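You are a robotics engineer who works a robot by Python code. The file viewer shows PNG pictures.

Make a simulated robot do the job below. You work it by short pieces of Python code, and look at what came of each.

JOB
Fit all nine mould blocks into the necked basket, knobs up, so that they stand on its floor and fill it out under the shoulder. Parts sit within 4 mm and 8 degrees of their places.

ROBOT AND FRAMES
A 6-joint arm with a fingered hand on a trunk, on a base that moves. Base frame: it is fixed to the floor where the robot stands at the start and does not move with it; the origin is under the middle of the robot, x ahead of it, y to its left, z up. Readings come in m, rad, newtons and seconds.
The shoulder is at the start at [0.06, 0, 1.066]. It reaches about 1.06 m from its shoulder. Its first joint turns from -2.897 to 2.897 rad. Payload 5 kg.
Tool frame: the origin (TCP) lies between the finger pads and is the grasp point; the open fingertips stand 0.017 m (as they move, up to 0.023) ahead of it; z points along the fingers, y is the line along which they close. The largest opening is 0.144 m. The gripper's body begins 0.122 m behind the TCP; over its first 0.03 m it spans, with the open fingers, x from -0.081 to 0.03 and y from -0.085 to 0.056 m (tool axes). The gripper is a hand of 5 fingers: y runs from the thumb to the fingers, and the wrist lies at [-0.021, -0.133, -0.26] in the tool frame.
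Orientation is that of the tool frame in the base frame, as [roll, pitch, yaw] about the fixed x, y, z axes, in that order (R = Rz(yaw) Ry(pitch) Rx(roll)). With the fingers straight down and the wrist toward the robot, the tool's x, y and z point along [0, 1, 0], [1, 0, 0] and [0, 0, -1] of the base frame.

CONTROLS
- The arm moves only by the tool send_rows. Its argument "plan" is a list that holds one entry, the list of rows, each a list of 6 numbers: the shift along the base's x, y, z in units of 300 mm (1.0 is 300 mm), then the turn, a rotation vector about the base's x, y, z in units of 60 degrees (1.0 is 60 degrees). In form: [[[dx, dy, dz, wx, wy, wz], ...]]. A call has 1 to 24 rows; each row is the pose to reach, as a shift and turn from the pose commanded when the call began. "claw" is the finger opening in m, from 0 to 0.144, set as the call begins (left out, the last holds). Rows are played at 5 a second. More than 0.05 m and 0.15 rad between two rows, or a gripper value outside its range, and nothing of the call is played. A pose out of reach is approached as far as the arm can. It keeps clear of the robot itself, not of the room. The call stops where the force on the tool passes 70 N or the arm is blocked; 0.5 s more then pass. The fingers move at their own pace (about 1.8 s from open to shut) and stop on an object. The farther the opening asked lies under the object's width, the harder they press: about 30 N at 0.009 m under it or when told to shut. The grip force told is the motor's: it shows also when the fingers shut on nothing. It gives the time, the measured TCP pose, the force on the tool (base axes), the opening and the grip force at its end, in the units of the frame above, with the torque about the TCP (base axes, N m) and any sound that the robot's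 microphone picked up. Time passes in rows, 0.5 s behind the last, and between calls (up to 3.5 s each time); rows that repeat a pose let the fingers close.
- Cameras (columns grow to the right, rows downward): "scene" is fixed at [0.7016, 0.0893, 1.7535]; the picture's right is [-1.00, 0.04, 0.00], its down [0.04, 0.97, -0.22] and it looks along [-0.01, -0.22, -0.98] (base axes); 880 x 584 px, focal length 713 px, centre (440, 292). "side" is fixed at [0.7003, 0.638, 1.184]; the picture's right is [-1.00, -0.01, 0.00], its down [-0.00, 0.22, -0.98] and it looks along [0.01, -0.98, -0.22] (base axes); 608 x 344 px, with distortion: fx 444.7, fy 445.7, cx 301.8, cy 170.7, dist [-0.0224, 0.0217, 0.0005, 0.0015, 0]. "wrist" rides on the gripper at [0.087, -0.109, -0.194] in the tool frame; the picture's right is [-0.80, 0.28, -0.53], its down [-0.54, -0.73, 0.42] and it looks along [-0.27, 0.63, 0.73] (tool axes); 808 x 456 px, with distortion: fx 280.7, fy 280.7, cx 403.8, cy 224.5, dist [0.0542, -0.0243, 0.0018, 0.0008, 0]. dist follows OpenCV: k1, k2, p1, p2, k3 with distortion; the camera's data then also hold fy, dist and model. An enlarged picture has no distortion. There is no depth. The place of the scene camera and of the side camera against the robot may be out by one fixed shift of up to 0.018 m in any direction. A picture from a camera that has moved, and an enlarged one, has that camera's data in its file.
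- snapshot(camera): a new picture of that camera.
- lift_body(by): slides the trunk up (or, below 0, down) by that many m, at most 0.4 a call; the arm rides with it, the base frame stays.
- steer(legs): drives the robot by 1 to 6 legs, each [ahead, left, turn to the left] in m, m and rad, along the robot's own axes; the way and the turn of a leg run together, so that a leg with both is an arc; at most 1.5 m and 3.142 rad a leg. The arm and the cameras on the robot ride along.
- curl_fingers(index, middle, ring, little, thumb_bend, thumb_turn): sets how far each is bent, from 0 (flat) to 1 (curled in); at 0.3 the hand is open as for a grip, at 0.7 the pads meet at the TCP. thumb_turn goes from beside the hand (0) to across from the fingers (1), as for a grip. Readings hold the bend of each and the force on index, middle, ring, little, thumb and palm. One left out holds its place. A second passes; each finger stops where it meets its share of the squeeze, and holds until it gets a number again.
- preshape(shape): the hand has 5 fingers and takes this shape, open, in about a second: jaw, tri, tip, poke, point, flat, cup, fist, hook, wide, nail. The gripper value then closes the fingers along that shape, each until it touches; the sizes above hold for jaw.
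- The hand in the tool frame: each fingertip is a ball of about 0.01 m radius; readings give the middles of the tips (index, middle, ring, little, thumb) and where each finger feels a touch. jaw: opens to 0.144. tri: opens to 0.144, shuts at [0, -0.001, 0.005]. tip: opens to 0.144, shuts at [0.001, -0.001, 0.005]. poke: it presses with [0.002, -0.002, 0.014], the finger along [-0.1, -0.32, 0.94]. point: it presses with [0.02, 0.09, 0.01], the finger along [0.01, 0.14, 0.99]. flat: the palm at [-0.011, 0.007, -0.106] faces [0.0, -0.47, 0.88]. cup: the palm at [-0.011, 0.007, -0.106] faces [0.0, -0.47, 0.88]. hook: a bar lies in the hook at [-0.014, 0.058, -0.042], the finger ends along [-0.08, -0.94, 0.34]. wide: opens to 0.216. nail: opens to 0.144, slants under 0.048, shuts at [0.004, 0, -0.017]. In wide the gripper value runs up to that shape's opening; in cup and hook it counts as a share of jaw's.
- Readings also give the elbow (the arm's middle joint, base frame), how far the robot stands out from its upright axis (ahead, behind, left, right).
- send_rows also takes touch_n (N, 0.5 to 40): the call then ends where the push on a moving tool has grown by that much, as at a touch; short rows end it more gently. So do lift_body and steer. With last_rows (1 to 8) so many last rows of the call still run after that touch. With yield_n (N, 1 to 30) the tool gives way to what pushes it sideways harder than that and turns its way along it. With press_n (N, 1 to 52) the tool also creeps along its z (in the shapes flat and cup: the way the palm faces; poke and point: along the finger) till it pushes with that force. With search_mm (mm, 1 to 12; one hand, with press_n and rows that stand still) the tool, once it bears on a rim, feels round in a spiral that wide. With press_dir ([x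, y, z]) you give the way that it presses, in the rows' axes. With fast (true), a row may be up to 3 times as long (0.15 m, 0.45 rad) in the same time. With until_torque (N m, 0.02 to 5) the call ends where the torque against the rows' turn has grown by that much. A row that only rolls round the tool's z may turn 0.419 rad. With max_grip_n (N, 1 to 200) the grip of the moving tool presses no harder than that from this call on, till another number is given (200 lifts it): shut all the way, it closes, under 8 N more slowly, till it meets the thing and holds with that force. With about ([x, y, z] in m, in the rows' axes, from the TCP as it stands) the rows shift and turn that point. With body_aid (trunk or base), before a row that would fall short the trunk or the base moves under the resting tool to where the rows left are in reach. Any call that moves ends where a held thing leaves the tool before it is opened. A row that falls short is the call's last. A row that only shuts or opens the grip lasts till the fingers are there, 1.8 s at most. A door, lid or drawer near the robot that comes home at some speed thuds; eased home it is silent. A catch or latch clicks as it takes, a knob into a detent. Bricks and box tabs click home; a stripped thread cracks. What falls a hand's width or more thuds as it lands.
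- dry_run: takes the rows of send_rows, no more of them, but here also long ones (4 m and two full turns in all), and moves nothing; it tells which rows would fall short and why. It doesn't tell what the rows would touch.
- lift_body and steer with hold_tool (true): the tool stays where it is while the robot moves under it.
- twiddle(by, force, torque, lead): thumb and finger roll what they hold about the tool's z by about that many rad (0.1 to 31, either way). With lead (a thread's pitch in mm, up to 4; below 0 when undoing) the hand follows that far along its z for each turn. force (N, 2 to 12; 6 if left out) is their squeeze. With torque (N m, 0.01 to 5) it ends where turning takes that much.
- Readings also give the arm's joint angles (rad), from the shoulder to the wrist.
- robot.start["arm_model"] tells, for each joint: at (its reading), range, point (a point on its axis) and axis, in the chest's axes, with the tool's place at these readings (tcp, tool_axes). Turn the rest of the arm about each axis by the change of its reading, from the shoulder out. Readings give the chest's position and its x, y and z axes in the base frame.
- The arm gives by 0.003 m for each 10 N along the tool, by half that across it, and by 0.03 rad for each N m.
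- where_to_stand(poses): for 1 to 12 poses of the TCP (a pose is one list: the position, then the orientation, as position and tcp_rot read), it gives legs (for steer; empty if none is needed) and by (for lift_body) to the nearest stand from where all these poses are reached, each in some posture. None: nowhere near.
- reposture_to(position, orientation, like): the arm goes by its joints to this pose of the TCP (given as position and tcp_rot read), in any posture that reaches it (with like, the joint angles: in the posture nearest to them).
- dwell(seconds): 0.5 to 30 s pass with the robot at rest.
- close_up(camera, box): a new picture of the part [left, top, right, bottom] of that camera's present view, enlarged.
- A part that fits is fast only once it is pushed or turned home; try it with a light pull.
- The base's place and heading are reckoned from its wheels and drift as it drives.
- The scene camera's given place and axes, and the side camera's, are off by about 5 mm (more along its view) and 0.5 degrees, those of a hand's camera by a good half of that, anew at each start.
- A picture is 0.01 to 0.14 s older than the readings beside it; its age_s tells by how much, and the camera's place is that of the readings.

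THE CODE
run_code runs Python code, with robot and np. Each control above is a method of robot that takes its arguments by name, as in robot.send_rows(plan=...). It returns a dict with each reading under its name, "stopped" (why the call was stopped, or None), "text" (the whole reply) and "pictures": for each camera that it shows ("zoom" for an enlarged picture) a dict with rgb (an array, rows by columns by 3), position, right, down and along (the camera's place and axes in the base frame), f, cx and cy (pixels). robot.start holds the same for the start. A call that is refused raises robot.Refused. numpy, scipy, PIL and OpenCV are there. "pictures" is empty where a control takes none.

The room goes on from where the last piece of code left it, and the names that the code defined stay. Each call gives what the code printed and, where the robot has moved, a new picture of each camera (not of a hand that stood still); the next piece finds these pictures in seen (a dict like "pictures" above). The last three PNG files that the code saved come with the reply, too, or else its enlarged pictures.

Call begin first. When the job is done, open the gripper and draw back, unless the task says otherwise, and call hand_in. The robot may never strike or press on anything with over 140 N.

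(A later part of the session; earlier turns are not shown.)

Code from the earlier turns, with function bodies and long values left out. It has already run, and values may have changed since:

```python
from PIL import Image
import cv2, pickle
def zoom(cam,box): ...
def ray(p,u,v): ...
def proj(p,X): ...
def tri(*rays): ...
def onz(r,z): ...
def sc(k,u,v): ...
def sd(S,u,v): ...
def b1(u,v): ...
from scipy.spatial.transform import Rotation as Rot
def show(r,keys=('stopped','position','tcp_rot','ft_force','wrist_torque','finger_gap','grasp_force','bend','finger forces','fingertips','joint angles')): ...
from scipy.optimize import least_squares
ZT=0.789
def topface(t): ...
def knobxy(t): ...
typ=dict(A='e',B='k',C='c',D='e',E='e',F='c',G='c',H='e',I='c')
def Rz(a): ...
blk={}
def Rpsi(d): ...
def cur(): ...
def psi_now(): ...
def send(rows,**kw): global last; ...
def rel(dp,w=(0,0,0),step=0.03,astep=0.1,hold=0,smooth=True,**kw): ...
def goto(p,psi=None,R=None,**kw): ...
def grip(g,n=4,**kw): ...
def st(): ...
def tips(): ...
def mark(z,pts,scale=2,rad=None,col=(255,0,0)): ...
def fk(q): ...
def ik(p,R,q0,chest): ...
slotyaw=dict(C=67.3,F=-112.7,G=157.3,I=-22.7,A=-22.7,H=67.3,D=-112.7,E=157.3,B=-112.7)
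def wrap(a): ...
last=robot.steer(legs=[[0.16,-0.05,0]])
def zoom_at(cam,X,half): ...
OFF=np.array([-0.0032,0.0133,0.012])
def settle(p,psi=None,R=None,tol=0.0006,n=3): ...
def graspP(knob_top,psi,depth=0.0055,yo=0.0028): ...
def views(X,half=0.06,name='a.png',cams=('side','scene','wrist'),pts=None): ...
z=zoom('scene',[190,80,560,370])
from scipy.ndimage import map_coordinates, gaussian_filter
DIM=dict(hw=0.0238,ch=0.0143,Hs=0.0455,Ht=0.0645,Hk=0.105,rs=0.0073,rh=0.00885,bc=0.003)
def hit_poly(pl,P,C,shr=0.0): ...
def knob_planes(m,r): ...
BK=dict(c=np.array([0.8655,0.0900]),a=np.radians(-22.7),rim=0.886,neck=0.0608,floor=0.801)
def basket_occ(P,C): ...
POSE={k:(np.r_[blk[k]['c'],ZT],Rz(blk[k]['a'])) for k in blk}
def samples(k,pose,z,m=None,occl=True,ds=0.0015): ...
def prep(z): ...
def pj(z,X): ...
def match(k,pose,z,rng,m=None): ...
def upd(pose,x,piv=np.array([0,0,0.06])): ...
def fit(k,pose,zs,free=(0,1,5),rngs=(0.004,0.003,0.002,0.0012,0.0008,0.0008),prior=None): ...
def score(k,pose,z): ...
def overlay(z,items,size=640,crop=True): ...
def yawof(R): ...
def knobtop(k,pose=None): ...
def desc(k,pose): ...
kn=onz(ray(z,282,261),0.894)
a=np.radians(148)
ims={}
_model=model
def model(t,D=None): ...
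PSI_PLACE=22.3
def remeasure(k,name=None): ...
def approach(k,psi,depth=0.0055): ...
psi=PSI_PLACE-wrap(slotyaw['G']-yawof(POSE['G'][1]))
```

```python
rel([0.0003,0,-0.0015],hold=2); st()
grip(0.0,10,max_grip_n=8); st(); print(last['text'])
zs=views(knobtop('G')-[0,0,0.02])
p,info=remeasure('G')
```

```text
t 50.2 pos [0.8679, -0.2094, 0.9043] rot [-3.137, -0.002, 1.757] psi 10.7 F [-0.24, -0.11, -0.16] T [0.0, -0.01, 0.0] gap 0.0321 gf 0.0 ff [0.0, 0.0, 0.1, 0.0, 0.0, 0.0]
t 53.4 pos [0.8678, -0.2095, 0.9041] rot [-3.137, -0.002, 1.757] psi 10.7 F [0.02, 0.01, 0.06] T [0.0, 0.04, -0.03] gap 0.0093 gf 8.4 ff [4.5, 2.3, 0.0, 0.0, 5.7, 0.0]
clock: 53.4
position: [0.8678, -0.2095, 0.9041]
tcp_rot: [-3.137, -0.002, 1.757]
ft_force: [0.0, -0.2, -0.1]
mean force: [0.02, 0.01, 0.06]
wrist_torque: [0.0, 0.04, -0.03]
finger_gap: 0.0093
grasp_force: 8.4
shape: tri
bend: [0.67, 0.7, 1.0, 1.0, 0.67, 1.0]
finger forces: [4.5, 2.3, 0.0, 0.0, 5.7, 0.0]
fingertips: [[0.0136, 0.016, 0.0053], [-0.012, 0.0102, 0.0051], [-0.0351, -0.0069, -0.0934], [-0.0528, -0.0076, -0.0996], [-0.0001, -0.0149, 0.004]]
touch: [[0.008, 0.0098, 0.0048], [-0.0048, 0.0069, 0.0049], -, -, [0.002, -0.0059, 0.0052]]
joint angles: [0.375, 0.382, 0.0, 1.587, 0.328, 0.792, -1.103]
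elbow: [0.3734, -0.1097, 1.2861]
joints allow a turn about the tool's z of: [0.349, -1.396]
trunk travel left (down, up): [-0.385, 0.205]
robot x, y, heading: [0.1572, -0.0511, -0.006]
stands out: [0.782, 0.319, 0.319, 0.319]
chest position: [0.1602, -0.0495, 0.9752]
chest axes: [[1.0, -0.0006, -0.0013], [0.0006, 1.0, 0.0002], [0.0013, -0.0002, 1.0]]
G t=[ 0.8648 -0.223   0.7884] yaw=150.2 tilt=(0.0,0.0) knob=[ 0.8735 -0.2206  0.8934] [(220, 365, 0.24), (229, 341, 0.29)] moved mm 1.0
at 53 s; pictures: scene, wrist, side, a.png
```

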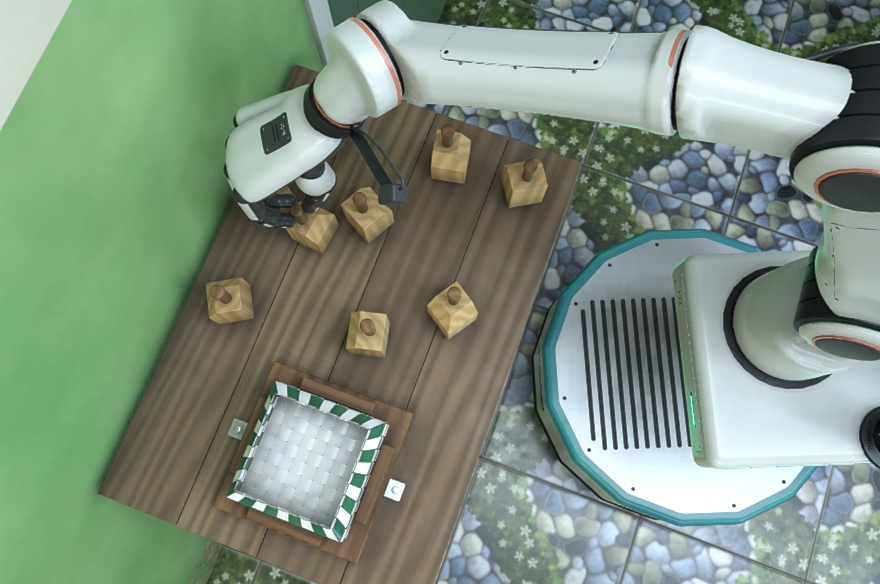

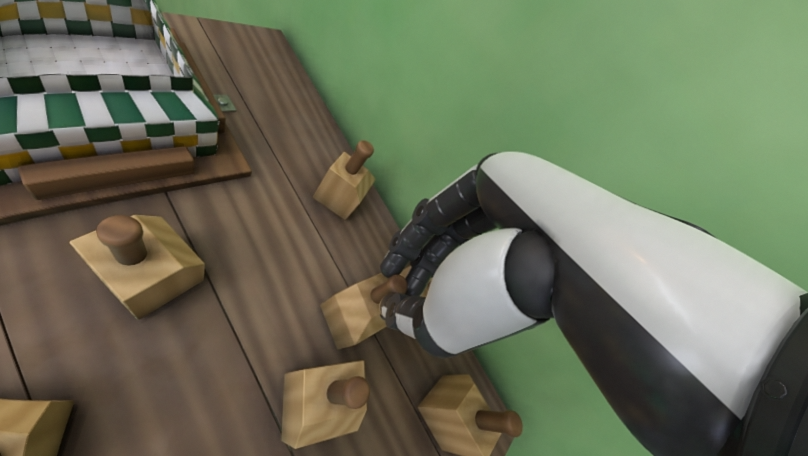

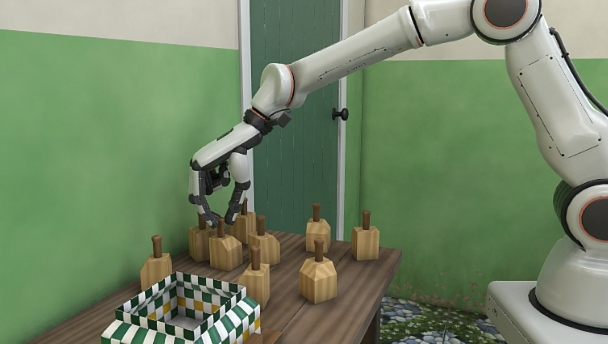

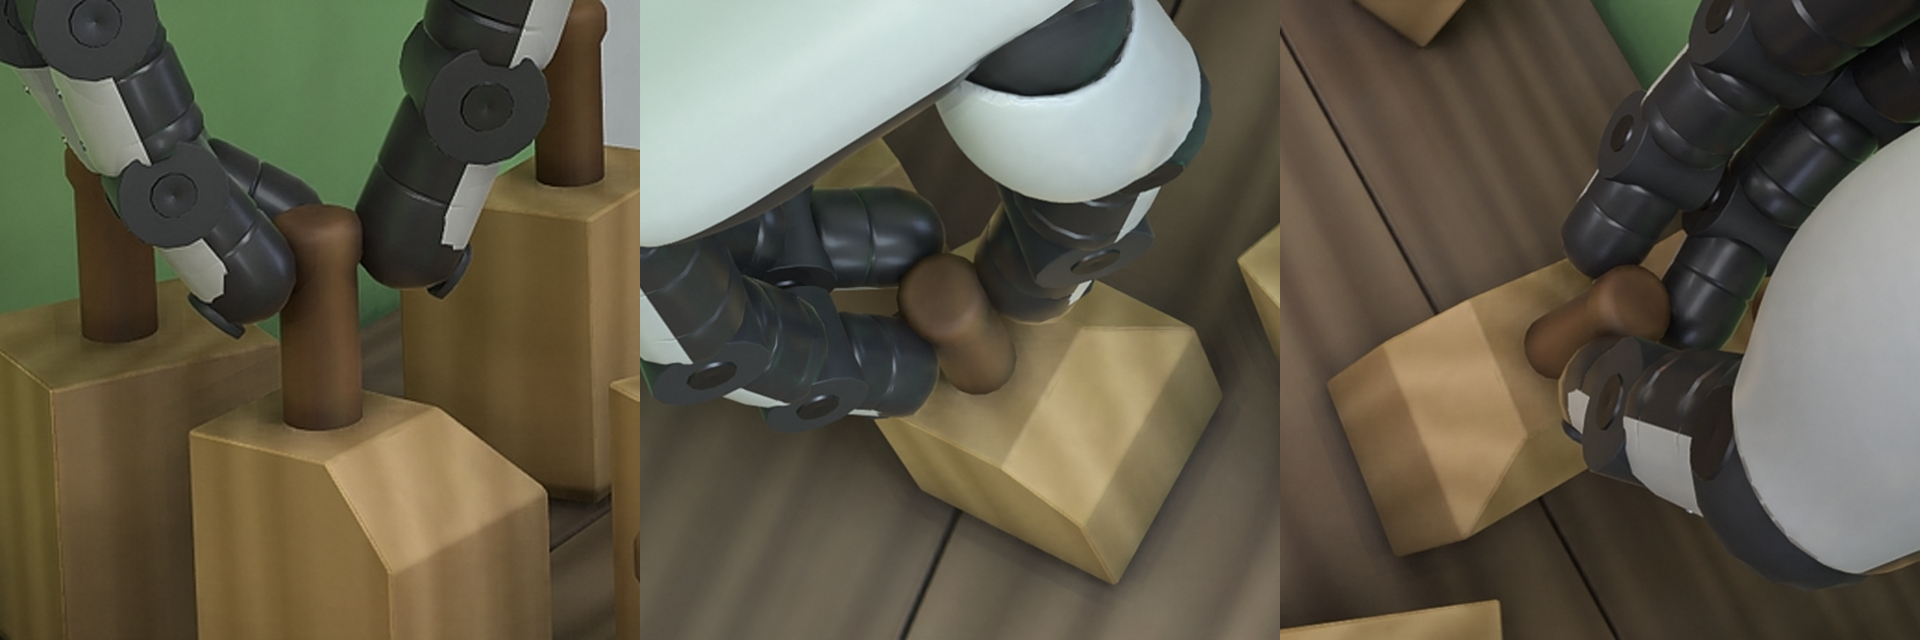

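```python
POSE['G']=p
def set_hold(k,pose):
    global HOLD
    p,R=cur(); HOLD=(R.T@(pose[0]+OFF-p),R.T@pose[1]); POSE[k]=pose
def pred():
    p,R=cur(); return p+R@HOLD[0]-OFF,R@HOLD[1]
def meas_held(k,name=None,cams=('scene','side'),rngs=(0.004,0.003,0.002,0.0012,0.0008,0.0008),update=True,init=None):
    p0=init or pred(); X=p0[0]+[0,0,0.05]
    zs=[zoom_at(c,X,0.07) for c in cams]
    p,info=fit(k,p0,zs,free=range(6),rngs=rngs); print(desc(k,p),info,'vs pred mm',(1e3*(knobtop(k,p)-knobtop(k,p0))).round(1))
    if name: Image.fromarray(np.hstack([overlay(z_,[(k,p)]) for z_ in zs])).save(name)
    if update: set_hold(k,p)
    return p,info
set_hold('G',p)
rel([0,0,0.012],step=0.004,hold=2); st()
p,info=meas_held('G','a.png')
last=robot.dwell(seconds=8); st(); print(last['fingertips'])
p,info=meas_held('G','b.png')
```

```text
t 54.9 pos [0.8666, -0.2093, 0.9162] rot [-3.137, -0.002, 1.757] psi 10.7 F [0.17, -0.26, -1.12] T [-0.01, -0.02, 0.01] gap 0.0092 gf 7.8 ff [5.3, 2.5, 0.0, 0.1, 6.3, 0.0]
G t=[ 0.8664 -0.2212  0.8002] yaw=149.5 tilt=(-1.2,-0.7) knob=[ 0.8729 -0.2201  0.9054] [(204, 364, 0.26), (242, 340, 0.19)] vs pred mm [ 0.6  0.3 -0.1]
t 62.9 pos [0.8666, -0.2094, 0.916] rot [-3.137, -0.002, 1.757] psi 10.7 F [0.08, 0.01, -0.84] T [0.0, 0.0, -0.01] gap 0.007 gf 7.7 ff [6.4, 3.2, 0.0, 0.0, 5.9, 0.1]
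[[0.0114, 0.0154, 0.0061], [-0.0117, 0.0094, 0.0052], [-0.0351, -0.0069, -0.0934], [-0.0528, -0.0076, -0.0996], [-0.0004, -0.016, 0.0037]]
G t=[ 0.8651 -0.2221  0.7995] yaw=148.1 tilt=(-1.0,-0.4) knob=[ 0.8721 -0.2207  0.9047] [(208, 366, 0.25), (247, 340, 0.21)] vs pred mm [-0.8 -0.5 -0.6]
at 63 s; pictures: scene, wrist, side, a.png, b.png
```

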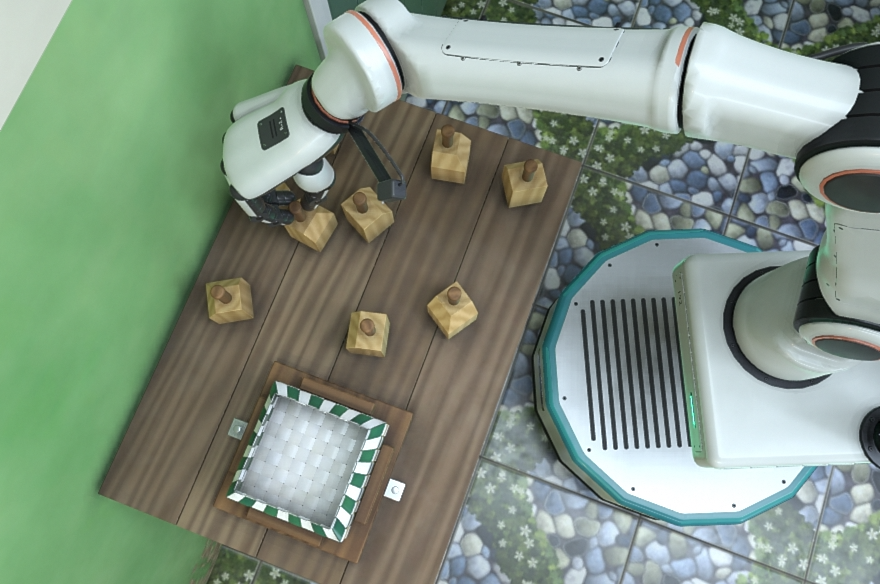

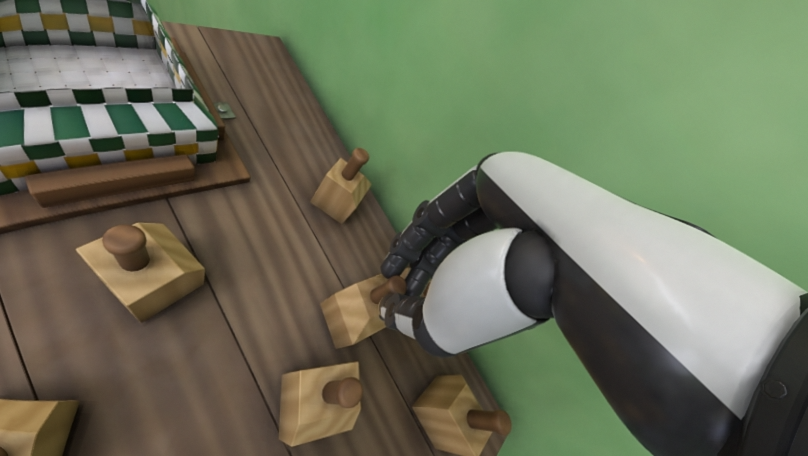

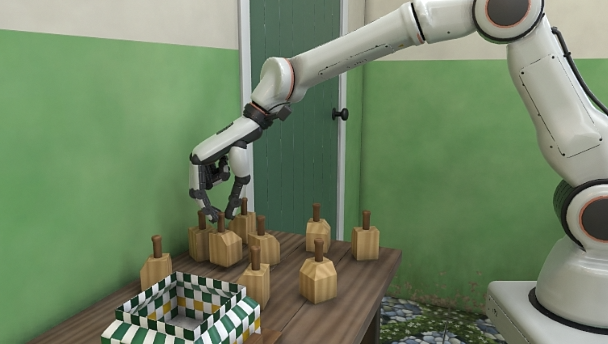

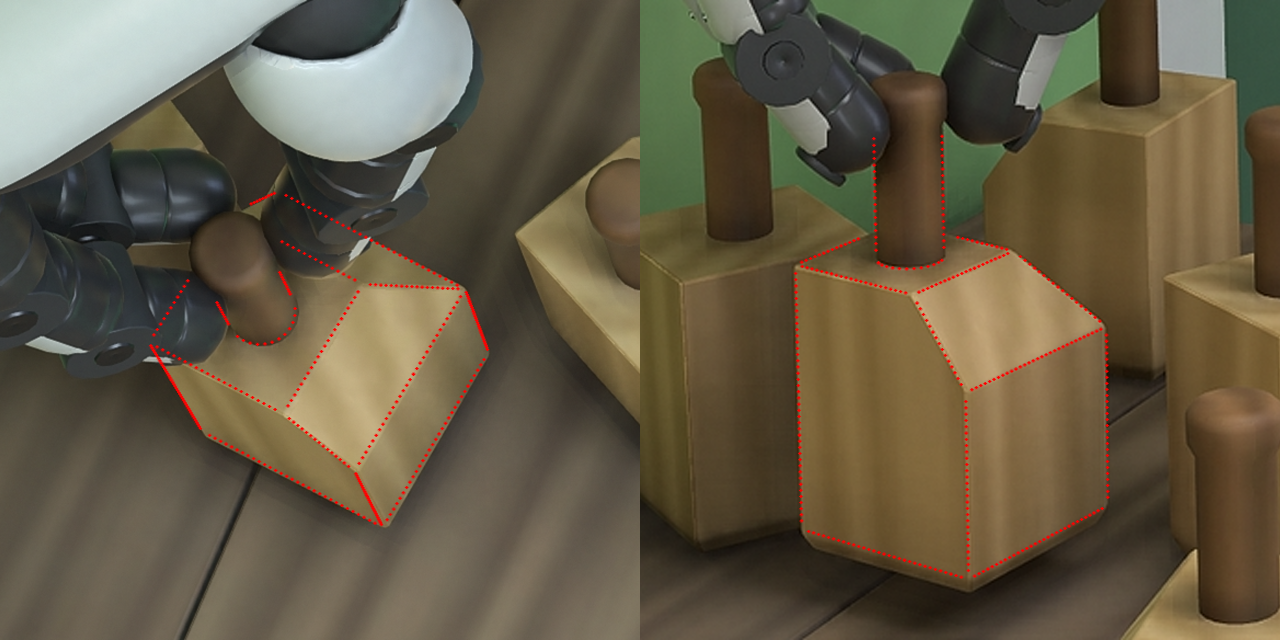

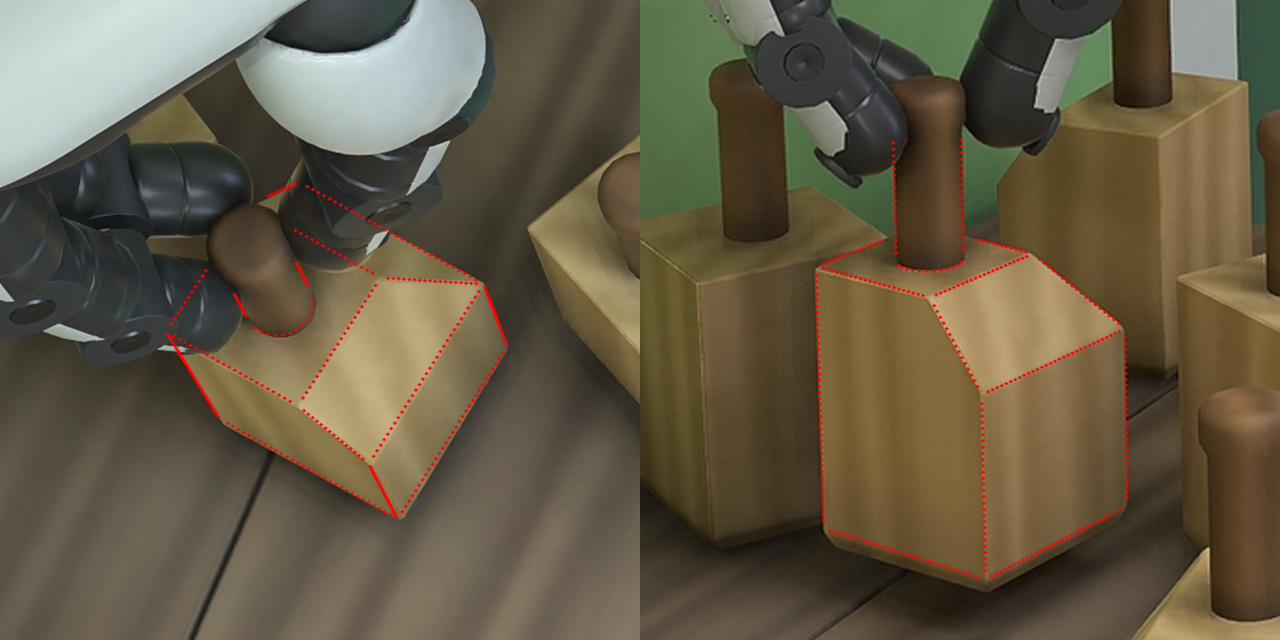

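```python
BK['c']=np.array([0.8651,0.0899])
def bpose(x,y,h,yaw): return np.r_[BK['c'],BK['floor']]+Rz(BK['a'])@np.array([x,y,h])*1e-3,Rz(np.radians(yaw))
def inb(pose):
    t,R=pose; Rb=Rz(BK['a']); c=(t-np.r_[BK['c'],BK['floor']])@Rb*1e3; up=np.degrees(R[:,2]@Rb)
    return 'basket xy=(%.1f,%.1f) h=%.1f dyaw=%.1f tilt=(%.1f,%.1f)'%(*c,(yawof(R)-np.degrees(BK['a'])+45)%90-45,up[0],up[1])
def toolfor(pose):
    R=pose[1]@HOLD[1].T; return pose[0]+OFF-R@HOLD[0],R
def carry(pose,**kw):
    p,R=toolfor(pose); return goto(p,R=R,**kw)
def slotdir(k):
    R=Rz(np.radians(slotyaw[k])-BK['a']); v={'c':[1,1,0],'e':[1,0,0],'k':[0,0,0]}[typ[k]]
    return np.round(R@v)[:2]
d=slotdir('G');print(d)
rel([0,0,0.115],step=0.025)
carry(bpose(*(d*29),115,slotyaw['G']),step=0.025,hold=2); st()
p,info=meas_held('G','a.png'); print(inb(p))
```

```text
[-1. -1.]
t 69.6 pos [0.8313, 0.0884, 1.0318] rot [-3.12, -0.001, 1.92] psi 20.0 F [-0.03, -0.06, -0.63] T [0.03, -0.01, -0.01] gap 0.0053 gf 8.1 ff [6.6, 3.0, 0.1, 0.1, 5.7, 0.2]
G t=[0.828  0.0762 0.9167] yaw=160.3 tilt=(-0.2,-1.0) knob=[0.8358 0.0782 1.0217] [(59, 292, 0.23), (253, 341, 0.17)] vs pred mm [-0.7  0.8  1.3]
basket xy=(-29.0,-27.0) h=115.7 dyaw=3.0 tilt=(0.2,-1.0)
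at 70 s; pictures: scene, wrist, side, a.png
```

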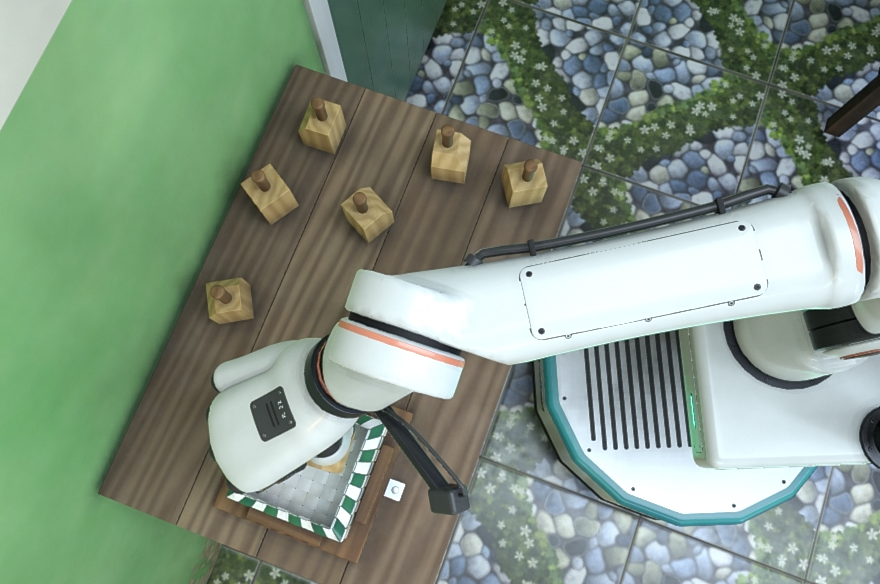

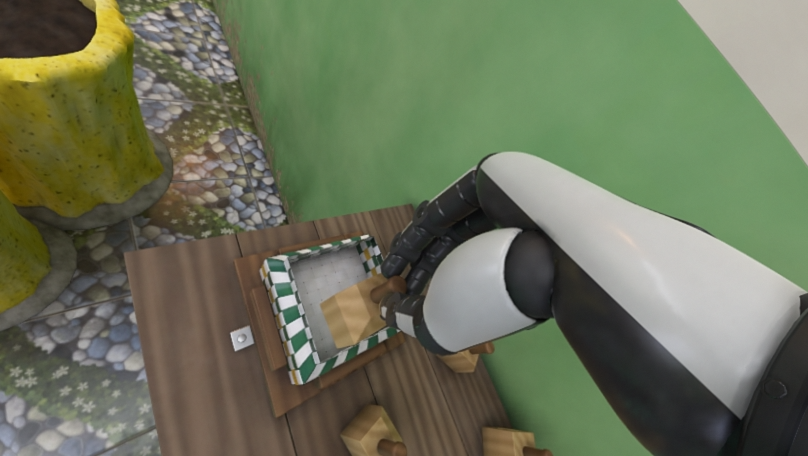

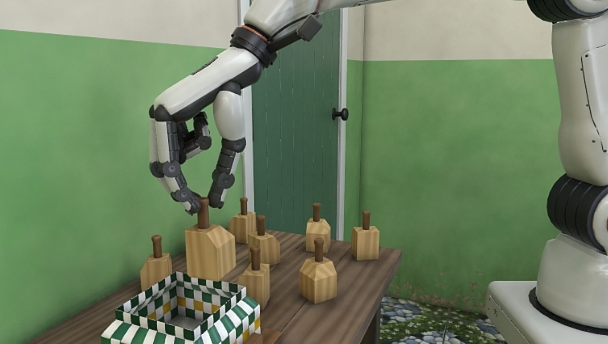

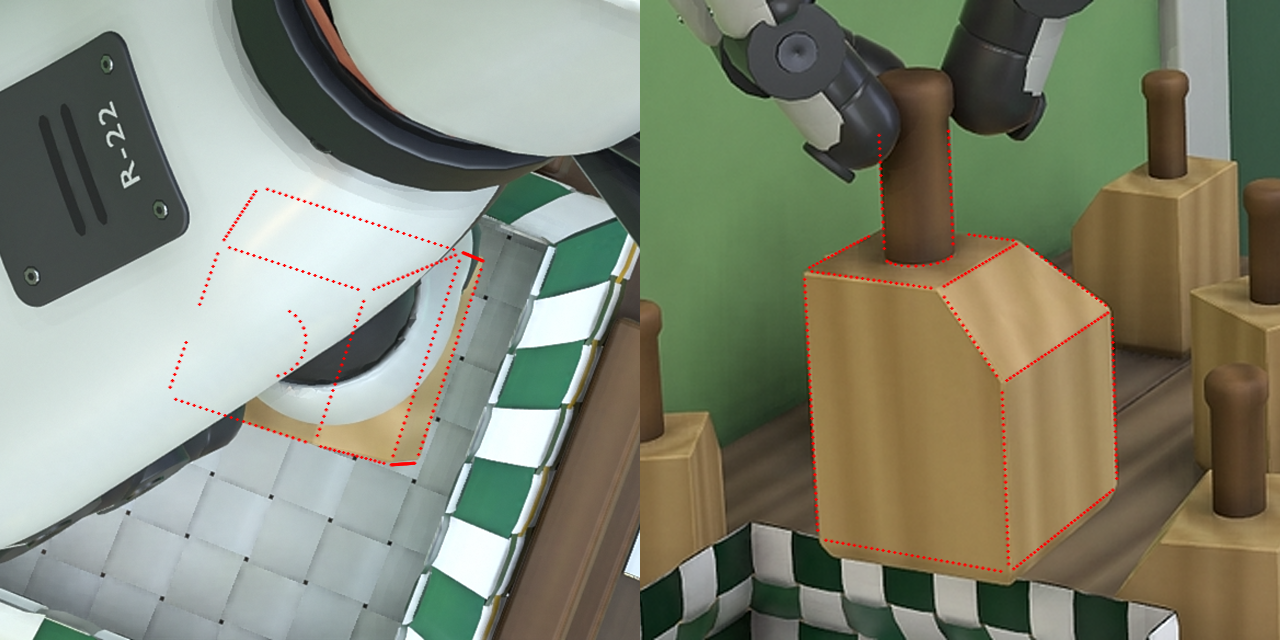

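```python
print(last['fingertips'],last['touch'])
carry(bpose(*(d*30),90,slotyaw['G']),step=0.015)
carry(bpose(*(d*30),3,slotyaw['G']),step=0.015,hold=2); st(); print(last['fingertips'],last['touch'])
p,info=meas_held('G','a.png'); print(inb(p))
zs=views(p[0]+[0,0,0.06],0.08,'b.png')
```

```text
[[0.0114, 0.0154, 0.0061], [-0.0119, 0.0102, 0.0064], [-0.0351, -0.0069, -0.0934], [-0.0528, -0.0076, -0.0996], [-0.0006, -0.0153, 0.004]] [[0.0077, 0.01, 0.0055], [-0.0055, 0.0072, 0.0063], None, None, [0.0004, -0.0056, 0.006]]
t 73.0 pos [0.8298, 0.0871, 0.9194] rot [-3.116, 0.021, 1.864] psi 16.8 F [-0.16, -0.05, 0.56] T [0.01, -0.02, 0.0] gap 0.009 gf 8.1 ff [6.5, 2.1, 0.0, 0.0, 6.2, 0.0]
[[0.0123, 0.0163, 0.0049], [-0.0115, 0.0094, 0.005], [-0.0351, -0.0069, -0.0934], [-0.0528, -0.0076, -0.0996], [-0.0006, -0.0153, 0.004]] [[0.0087, 0.01, 0.0053], [-0.0044, 0.007, 0.0052], None, None, [0.0013, -0.0058, 0.005]]
G t=[0.8281 0.0707 0.8034] yaw=155.9 tilt=(-1.5,1.6) knob=[0.8339 0.0768 0.9084] [(13, 323, 0.28), (104, 137, 0.21)] vs pred mm [-0.6 -0.2 -0.8]
basket xy=(-26.7,-32.0) h=2.4 dyaw=-1.4 tilt=(-2.0,0.9)
at 73 s; pictures: scene, wrist, side, a.png, b.png
```

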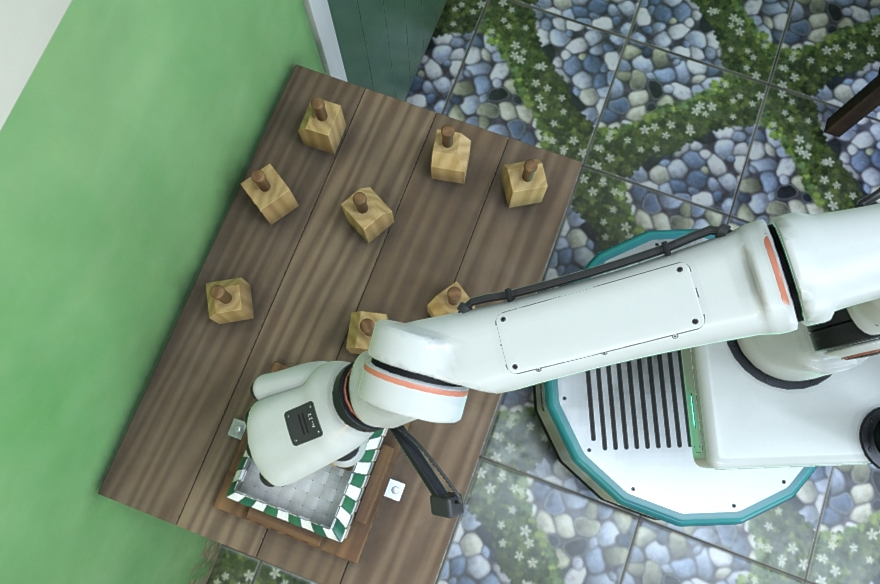

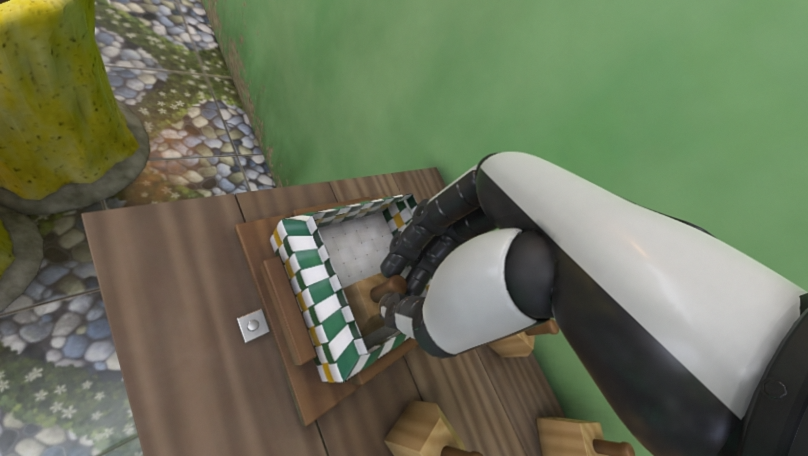

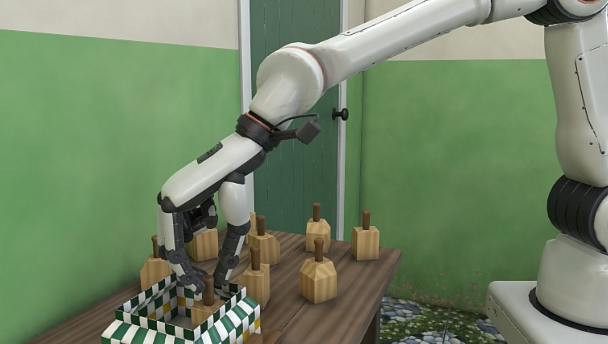

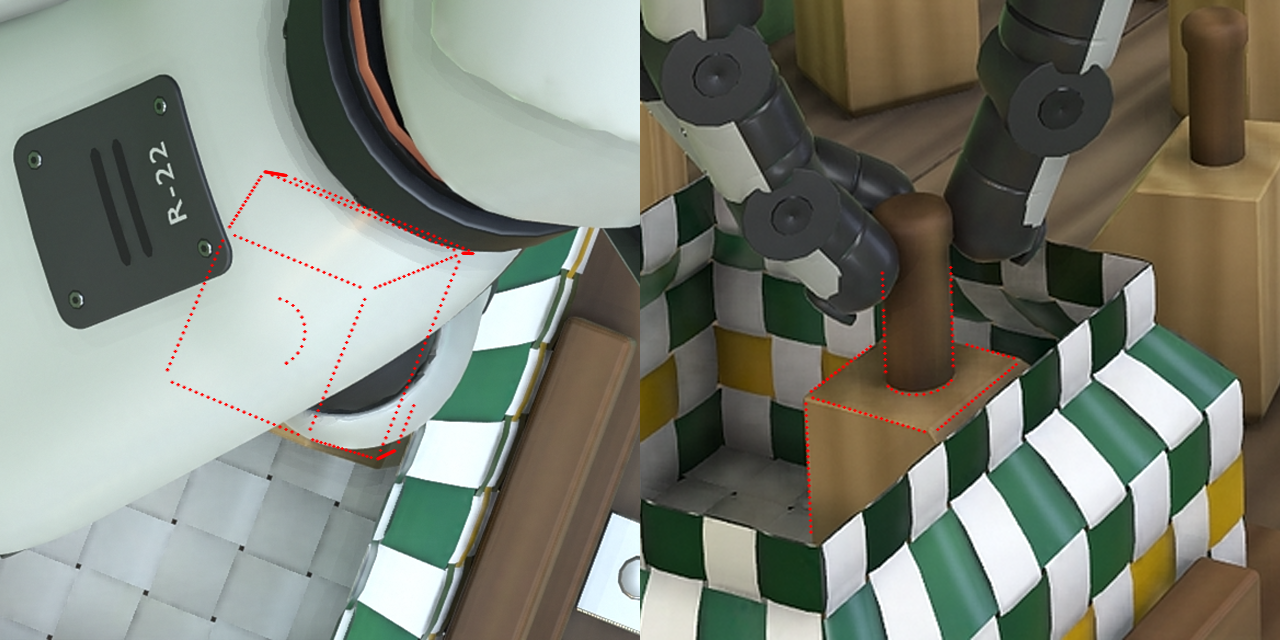

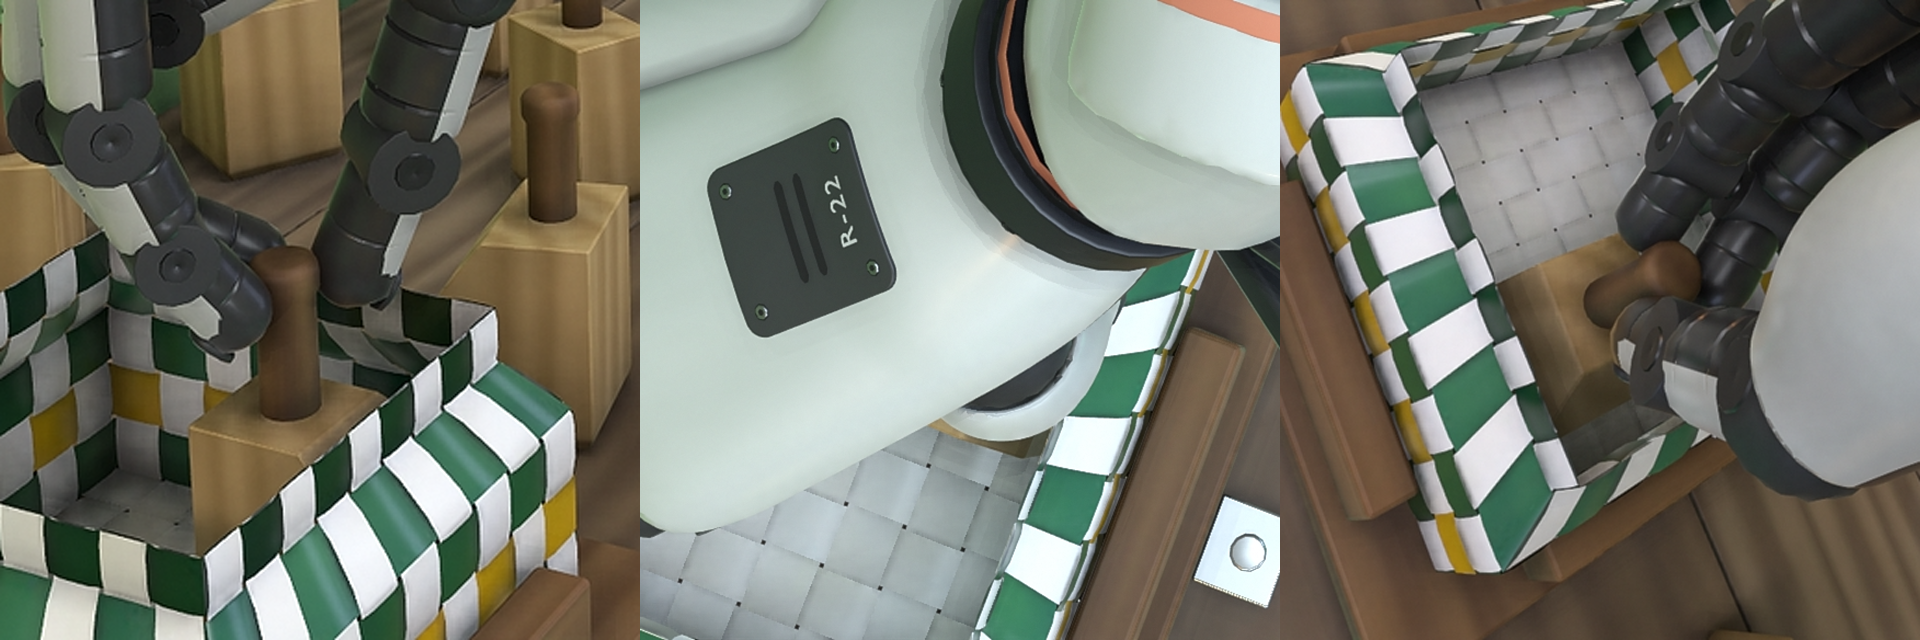

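```python
last=robot.dwell(seconds=1); st()
rel([0,0,0.002],hold=4); st()
rel([0,0,0.001],hold=4); st()
def tiltprior(R0_,w=60):
    return lambda t,R: (R[:2,2]-R0_[:2,2])*w
p0=pred(); zs=[zoom_at(c,p0[0]+[0,0,.05],0.07) for c in ('scene','side')]
p,info=fit('G',p0,zs,free=range(6),prior=tiltprior(np.eye(3))); print(desc('G',p),info,inb(p))
Image.fromarray(np.hstack([overlay(z_,[('G',p)]) for z_ in zs])).save('a.png')
```

```text
t 74.0 pos [0.8298, 0.0871, 0.9194] rot [-3.116, 0.021, 1.864] psi 16.8 F [0.33, 0.31, 0.71] T [0.02, 0.03, -0.01] gap 0.009 gf 8.1 ff [6.4, 2.1, 0.1, 0.0, 6.0, 0.0]
t 75.1 pos [0.8294, 0.0873, 0.9205] rot [-3.113, 0.022, 1.864] psi 16.8 F [0.11, 0.11, -0.75] T [0.0, -0.01, -0.02] gap 0.009 gf 7.3 ff [6.2, 2.1, 0.0, 0.1, 5.8, 0.0]
t 76.2 pos [0.8301, 0.0876, 0.9221] rot [-3.113, 0.022, 1.864] psi 16.8 F [-0.28, -0.04, -1.04] T [-0.01, 0.01, -0.01] gap 0.0089 gf 7.4 ff [6.0, 2.2, 0.1, 0.0, 5.8, 0.0]
G t=[0.8273 0.073  0.8056] yaw=155.0 tilt=(-0.8,0.1) knob=[0.8343 0.0763 0.9107] [(11, 243, 0.25), (99, 141, 0.28)] basket xy=(-28.4,-30.2) h=4.6 dyaw=-2.3 tilt=(-0.8,-0.2)
at 76 s; pictures: scene, wrist, side, a.png
```

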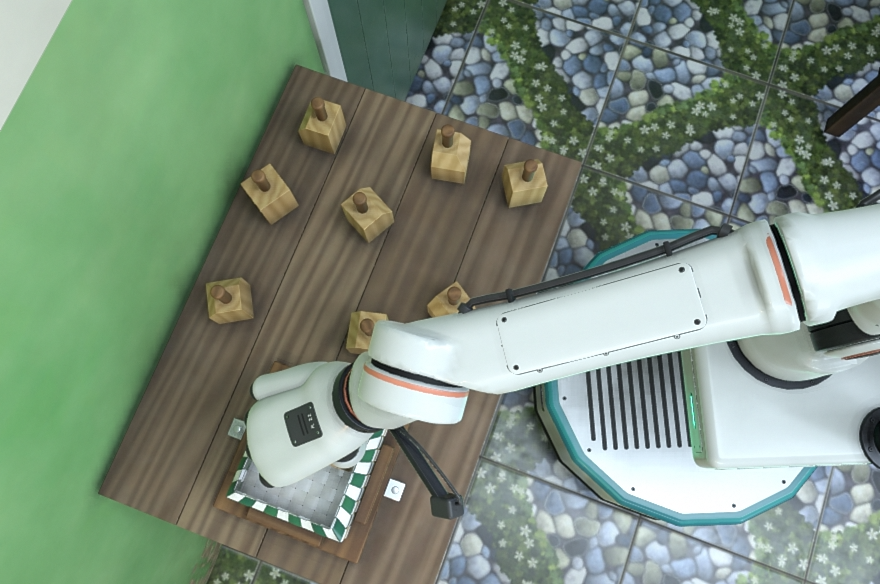

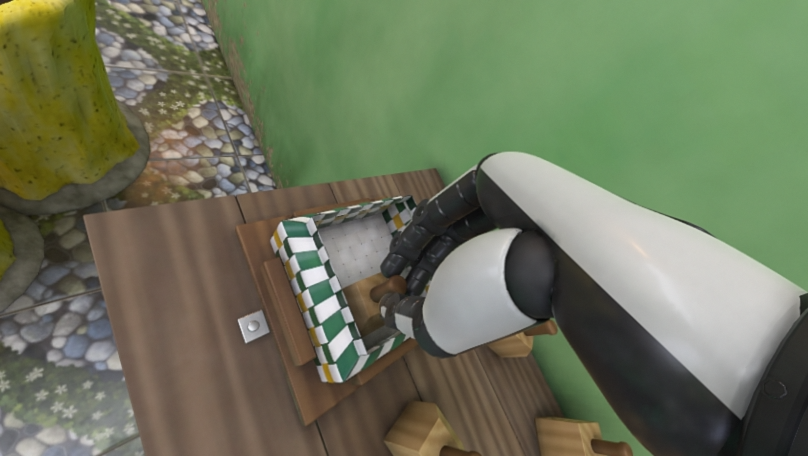

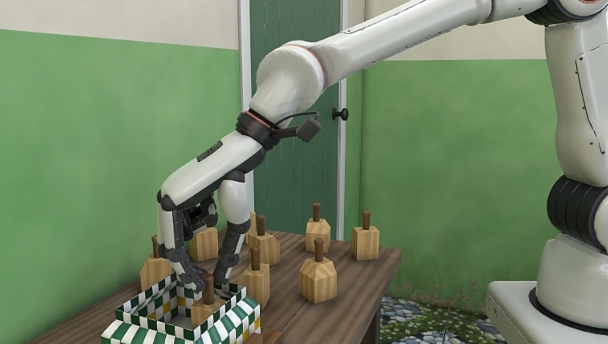

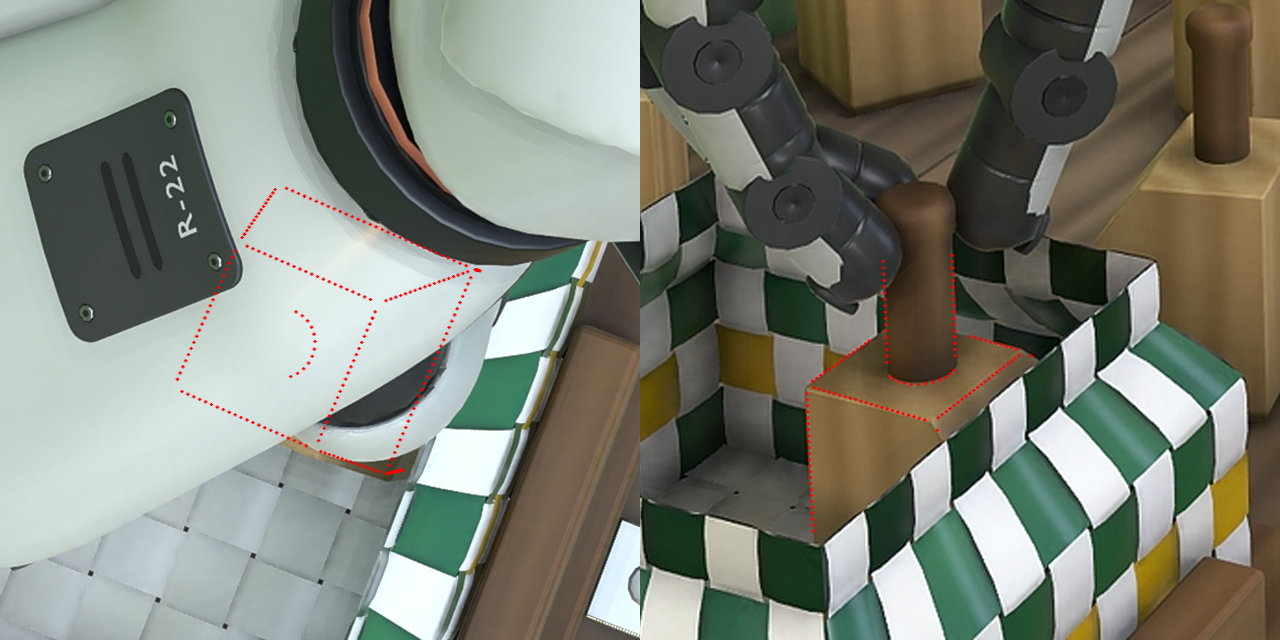

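```python
def bvec(x,y,z=0): return Rz(BK['a'])@np.array([x,y,z])*1e-3
rel(bvec(-17,-17,-0.5),w=[0,0,np.radians(1.5)],step=0.005,hold=3,touch_n=4); st()
rel(bvec(-2.5,-2.5),hold=4); st()
rel(bvec(-2,-2),hold=4); st()
zs=views(pred()[0]+[0,0,0.07],0.08,'b.png')
print(inb(pred()))
```

```text
t 78.6 pos [0.8074, 0.078, 0.9218] rot [-3.115, 0.022, 1.889] psi 18.2 F [-0.23, 0.08, -0.92] T [0.01, 0.02, -0.04] gap 0.0088 gf 7.7 ff [5.8, 2.4, 0.0, 0.0, 5.6, 0.0]
t 79.7 pos [0.804, 0.0774, 0.9215] rot [-3.113, 0.022, 1.89] psi 18.3 F [0.33, -0.18, -1.08] T [-0.02, -0.03, -0.01] gap 0.0088 gf 8.2 ff [5.7, 2.4, 0.0, 0.0, 5.6, 0.0]
t 80.8 pos [0.8017, 0.0758, 0.9202] rot [-3.113, 0.022, 1.89] psi 18.3 F [0.32, 0.0, -1.17] T [0.01, -0.03, -0.02] gap 0.0087 gf 7.8 ff [5.9, 2.6, 0.1, 0.0, 5.5, 0.0]
basket xy=(-48.3,-53.6) h=3.2 dyaw=0.1 tilt=(-1.9,1.0)
at 81 s; pictures: scene, wrist, side, b.png
```

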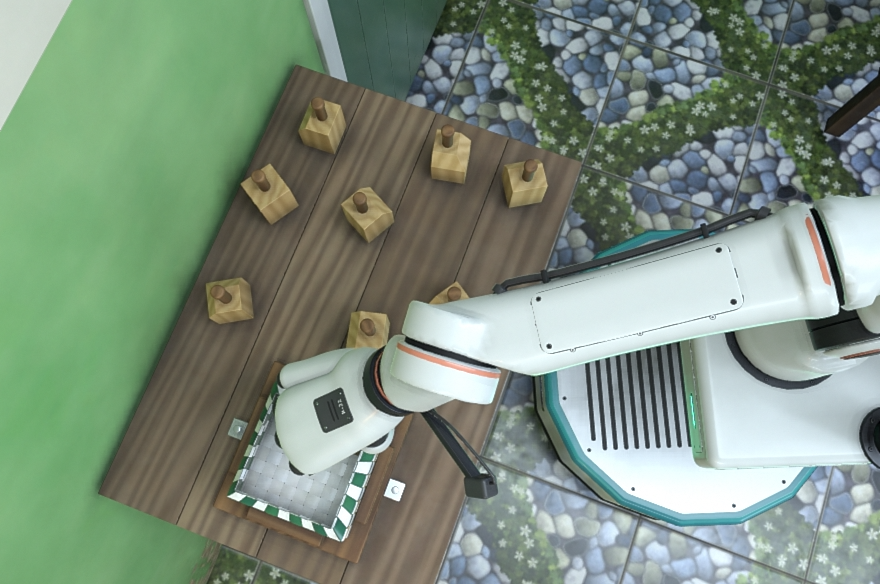

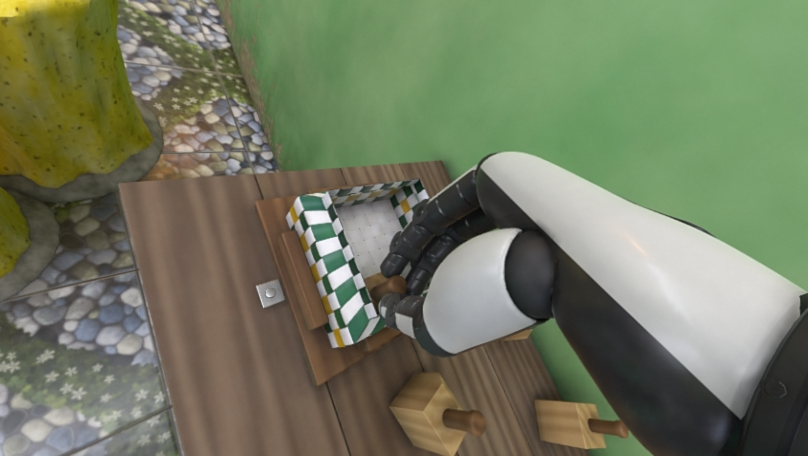

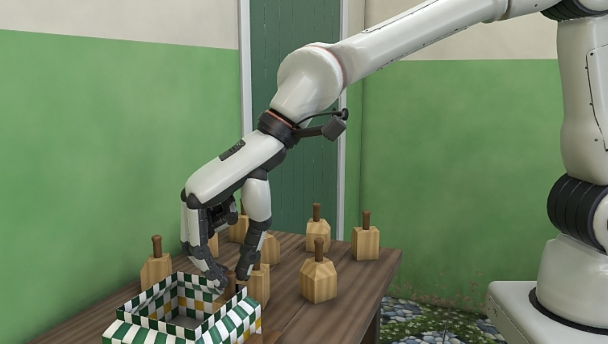

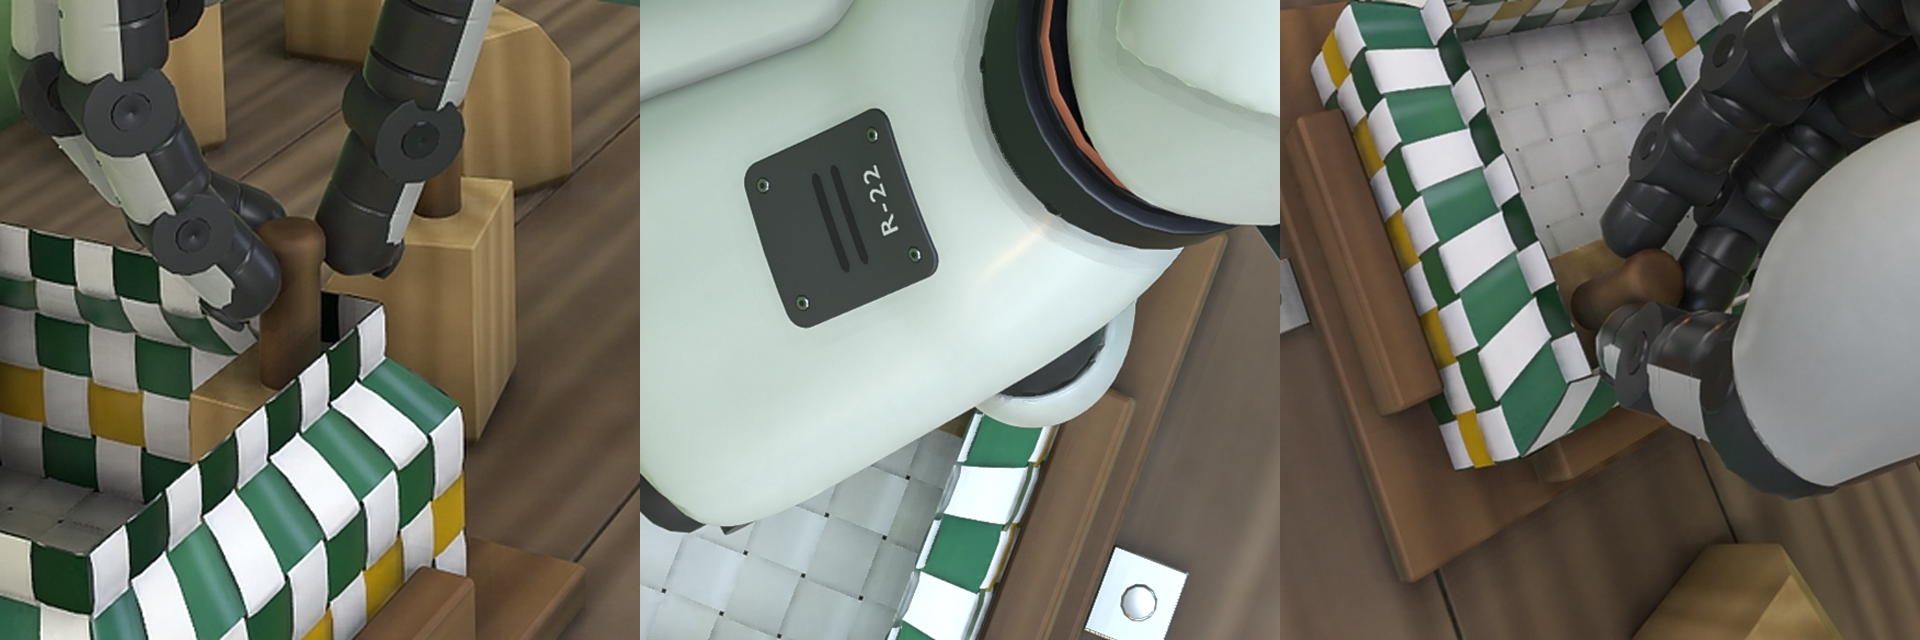

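```python
rel([0,0,-0.001],hold=4); st()
grip(0.02,6); st()
rel([0,0,0.04],step=0.01); 
goto([0.76,-0.09,1.03],30,hold=2); st()
BK['floor']=0.803
def survey(keys,name='a.png',free=(0,1,5),rngs=(0.003,0.002,0.0012,0.0008,0.0008)):
    X=np.r_[BK['c'],0.865]; zs=[zoom_at('scene',X,0.095),zoom_at('side',X,0.065)]
    for k in keys:
        p,info=fit(k,POSE[k],zs,free=free,rngs=rngs); POSE[k]=p; print(k,inb(p),info)
    Image.fromarray(np.hstack([overlay(zs[0],[(k,POSE[k]) for k in keys],800),overlay(zs[1],[(k,POSE[k]) for k in keys],800,False)[:,150:-150]])).save(name)
    return zs
POSE['G']=bpose(-50,-50,0,slotyaw['G'])
zs=survey('G',free=(0,1,2,5))
```

```text
t 81.9 pos [0.8018, 0.0755, 0.9201] rot [-3.115, 0.022, 1.889] psi 18.2 F [0.55, 0.27, -0.54] T [-0.03, 0.0, -0.02] gap 0.008 gf 8.1 ff [6.4, 2.0, 0.0, 0.0, 5.5, 0.1]
t 84.1 pos [0.8017, 0.0756, 0.9202] rot [-3.113, 0.022, 1.891] psi 18.3 F [0.36, 0.15, -0.17] T [0.02, 0.03, 0.01] gap 0.0209 gf 0.0 ff [0.4, 0.0, 0.0, 0.0, 0.0, 0.1]
t 89.2 pos [0.7624, -0.0899, 1.0285] rot [-3.134, -0.004, 2.091] psi 29.8 F [-0.13, -0.09, 0.03] T [-0.01, -0.01, -0.03] gap 0.0196 gf 0.0 ff [0.1, 0.1, 0.0, 0.0, 0.0, 0.0]
G basket xy=(-49.8,-50.2) h=1.9 dyaw=-0.0 tilt=(0.0,0.0) [(48, 55, 0.04), (47, 67, 0.24)]
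at 89 s; pictures: scene, wrist, side, a.png
```

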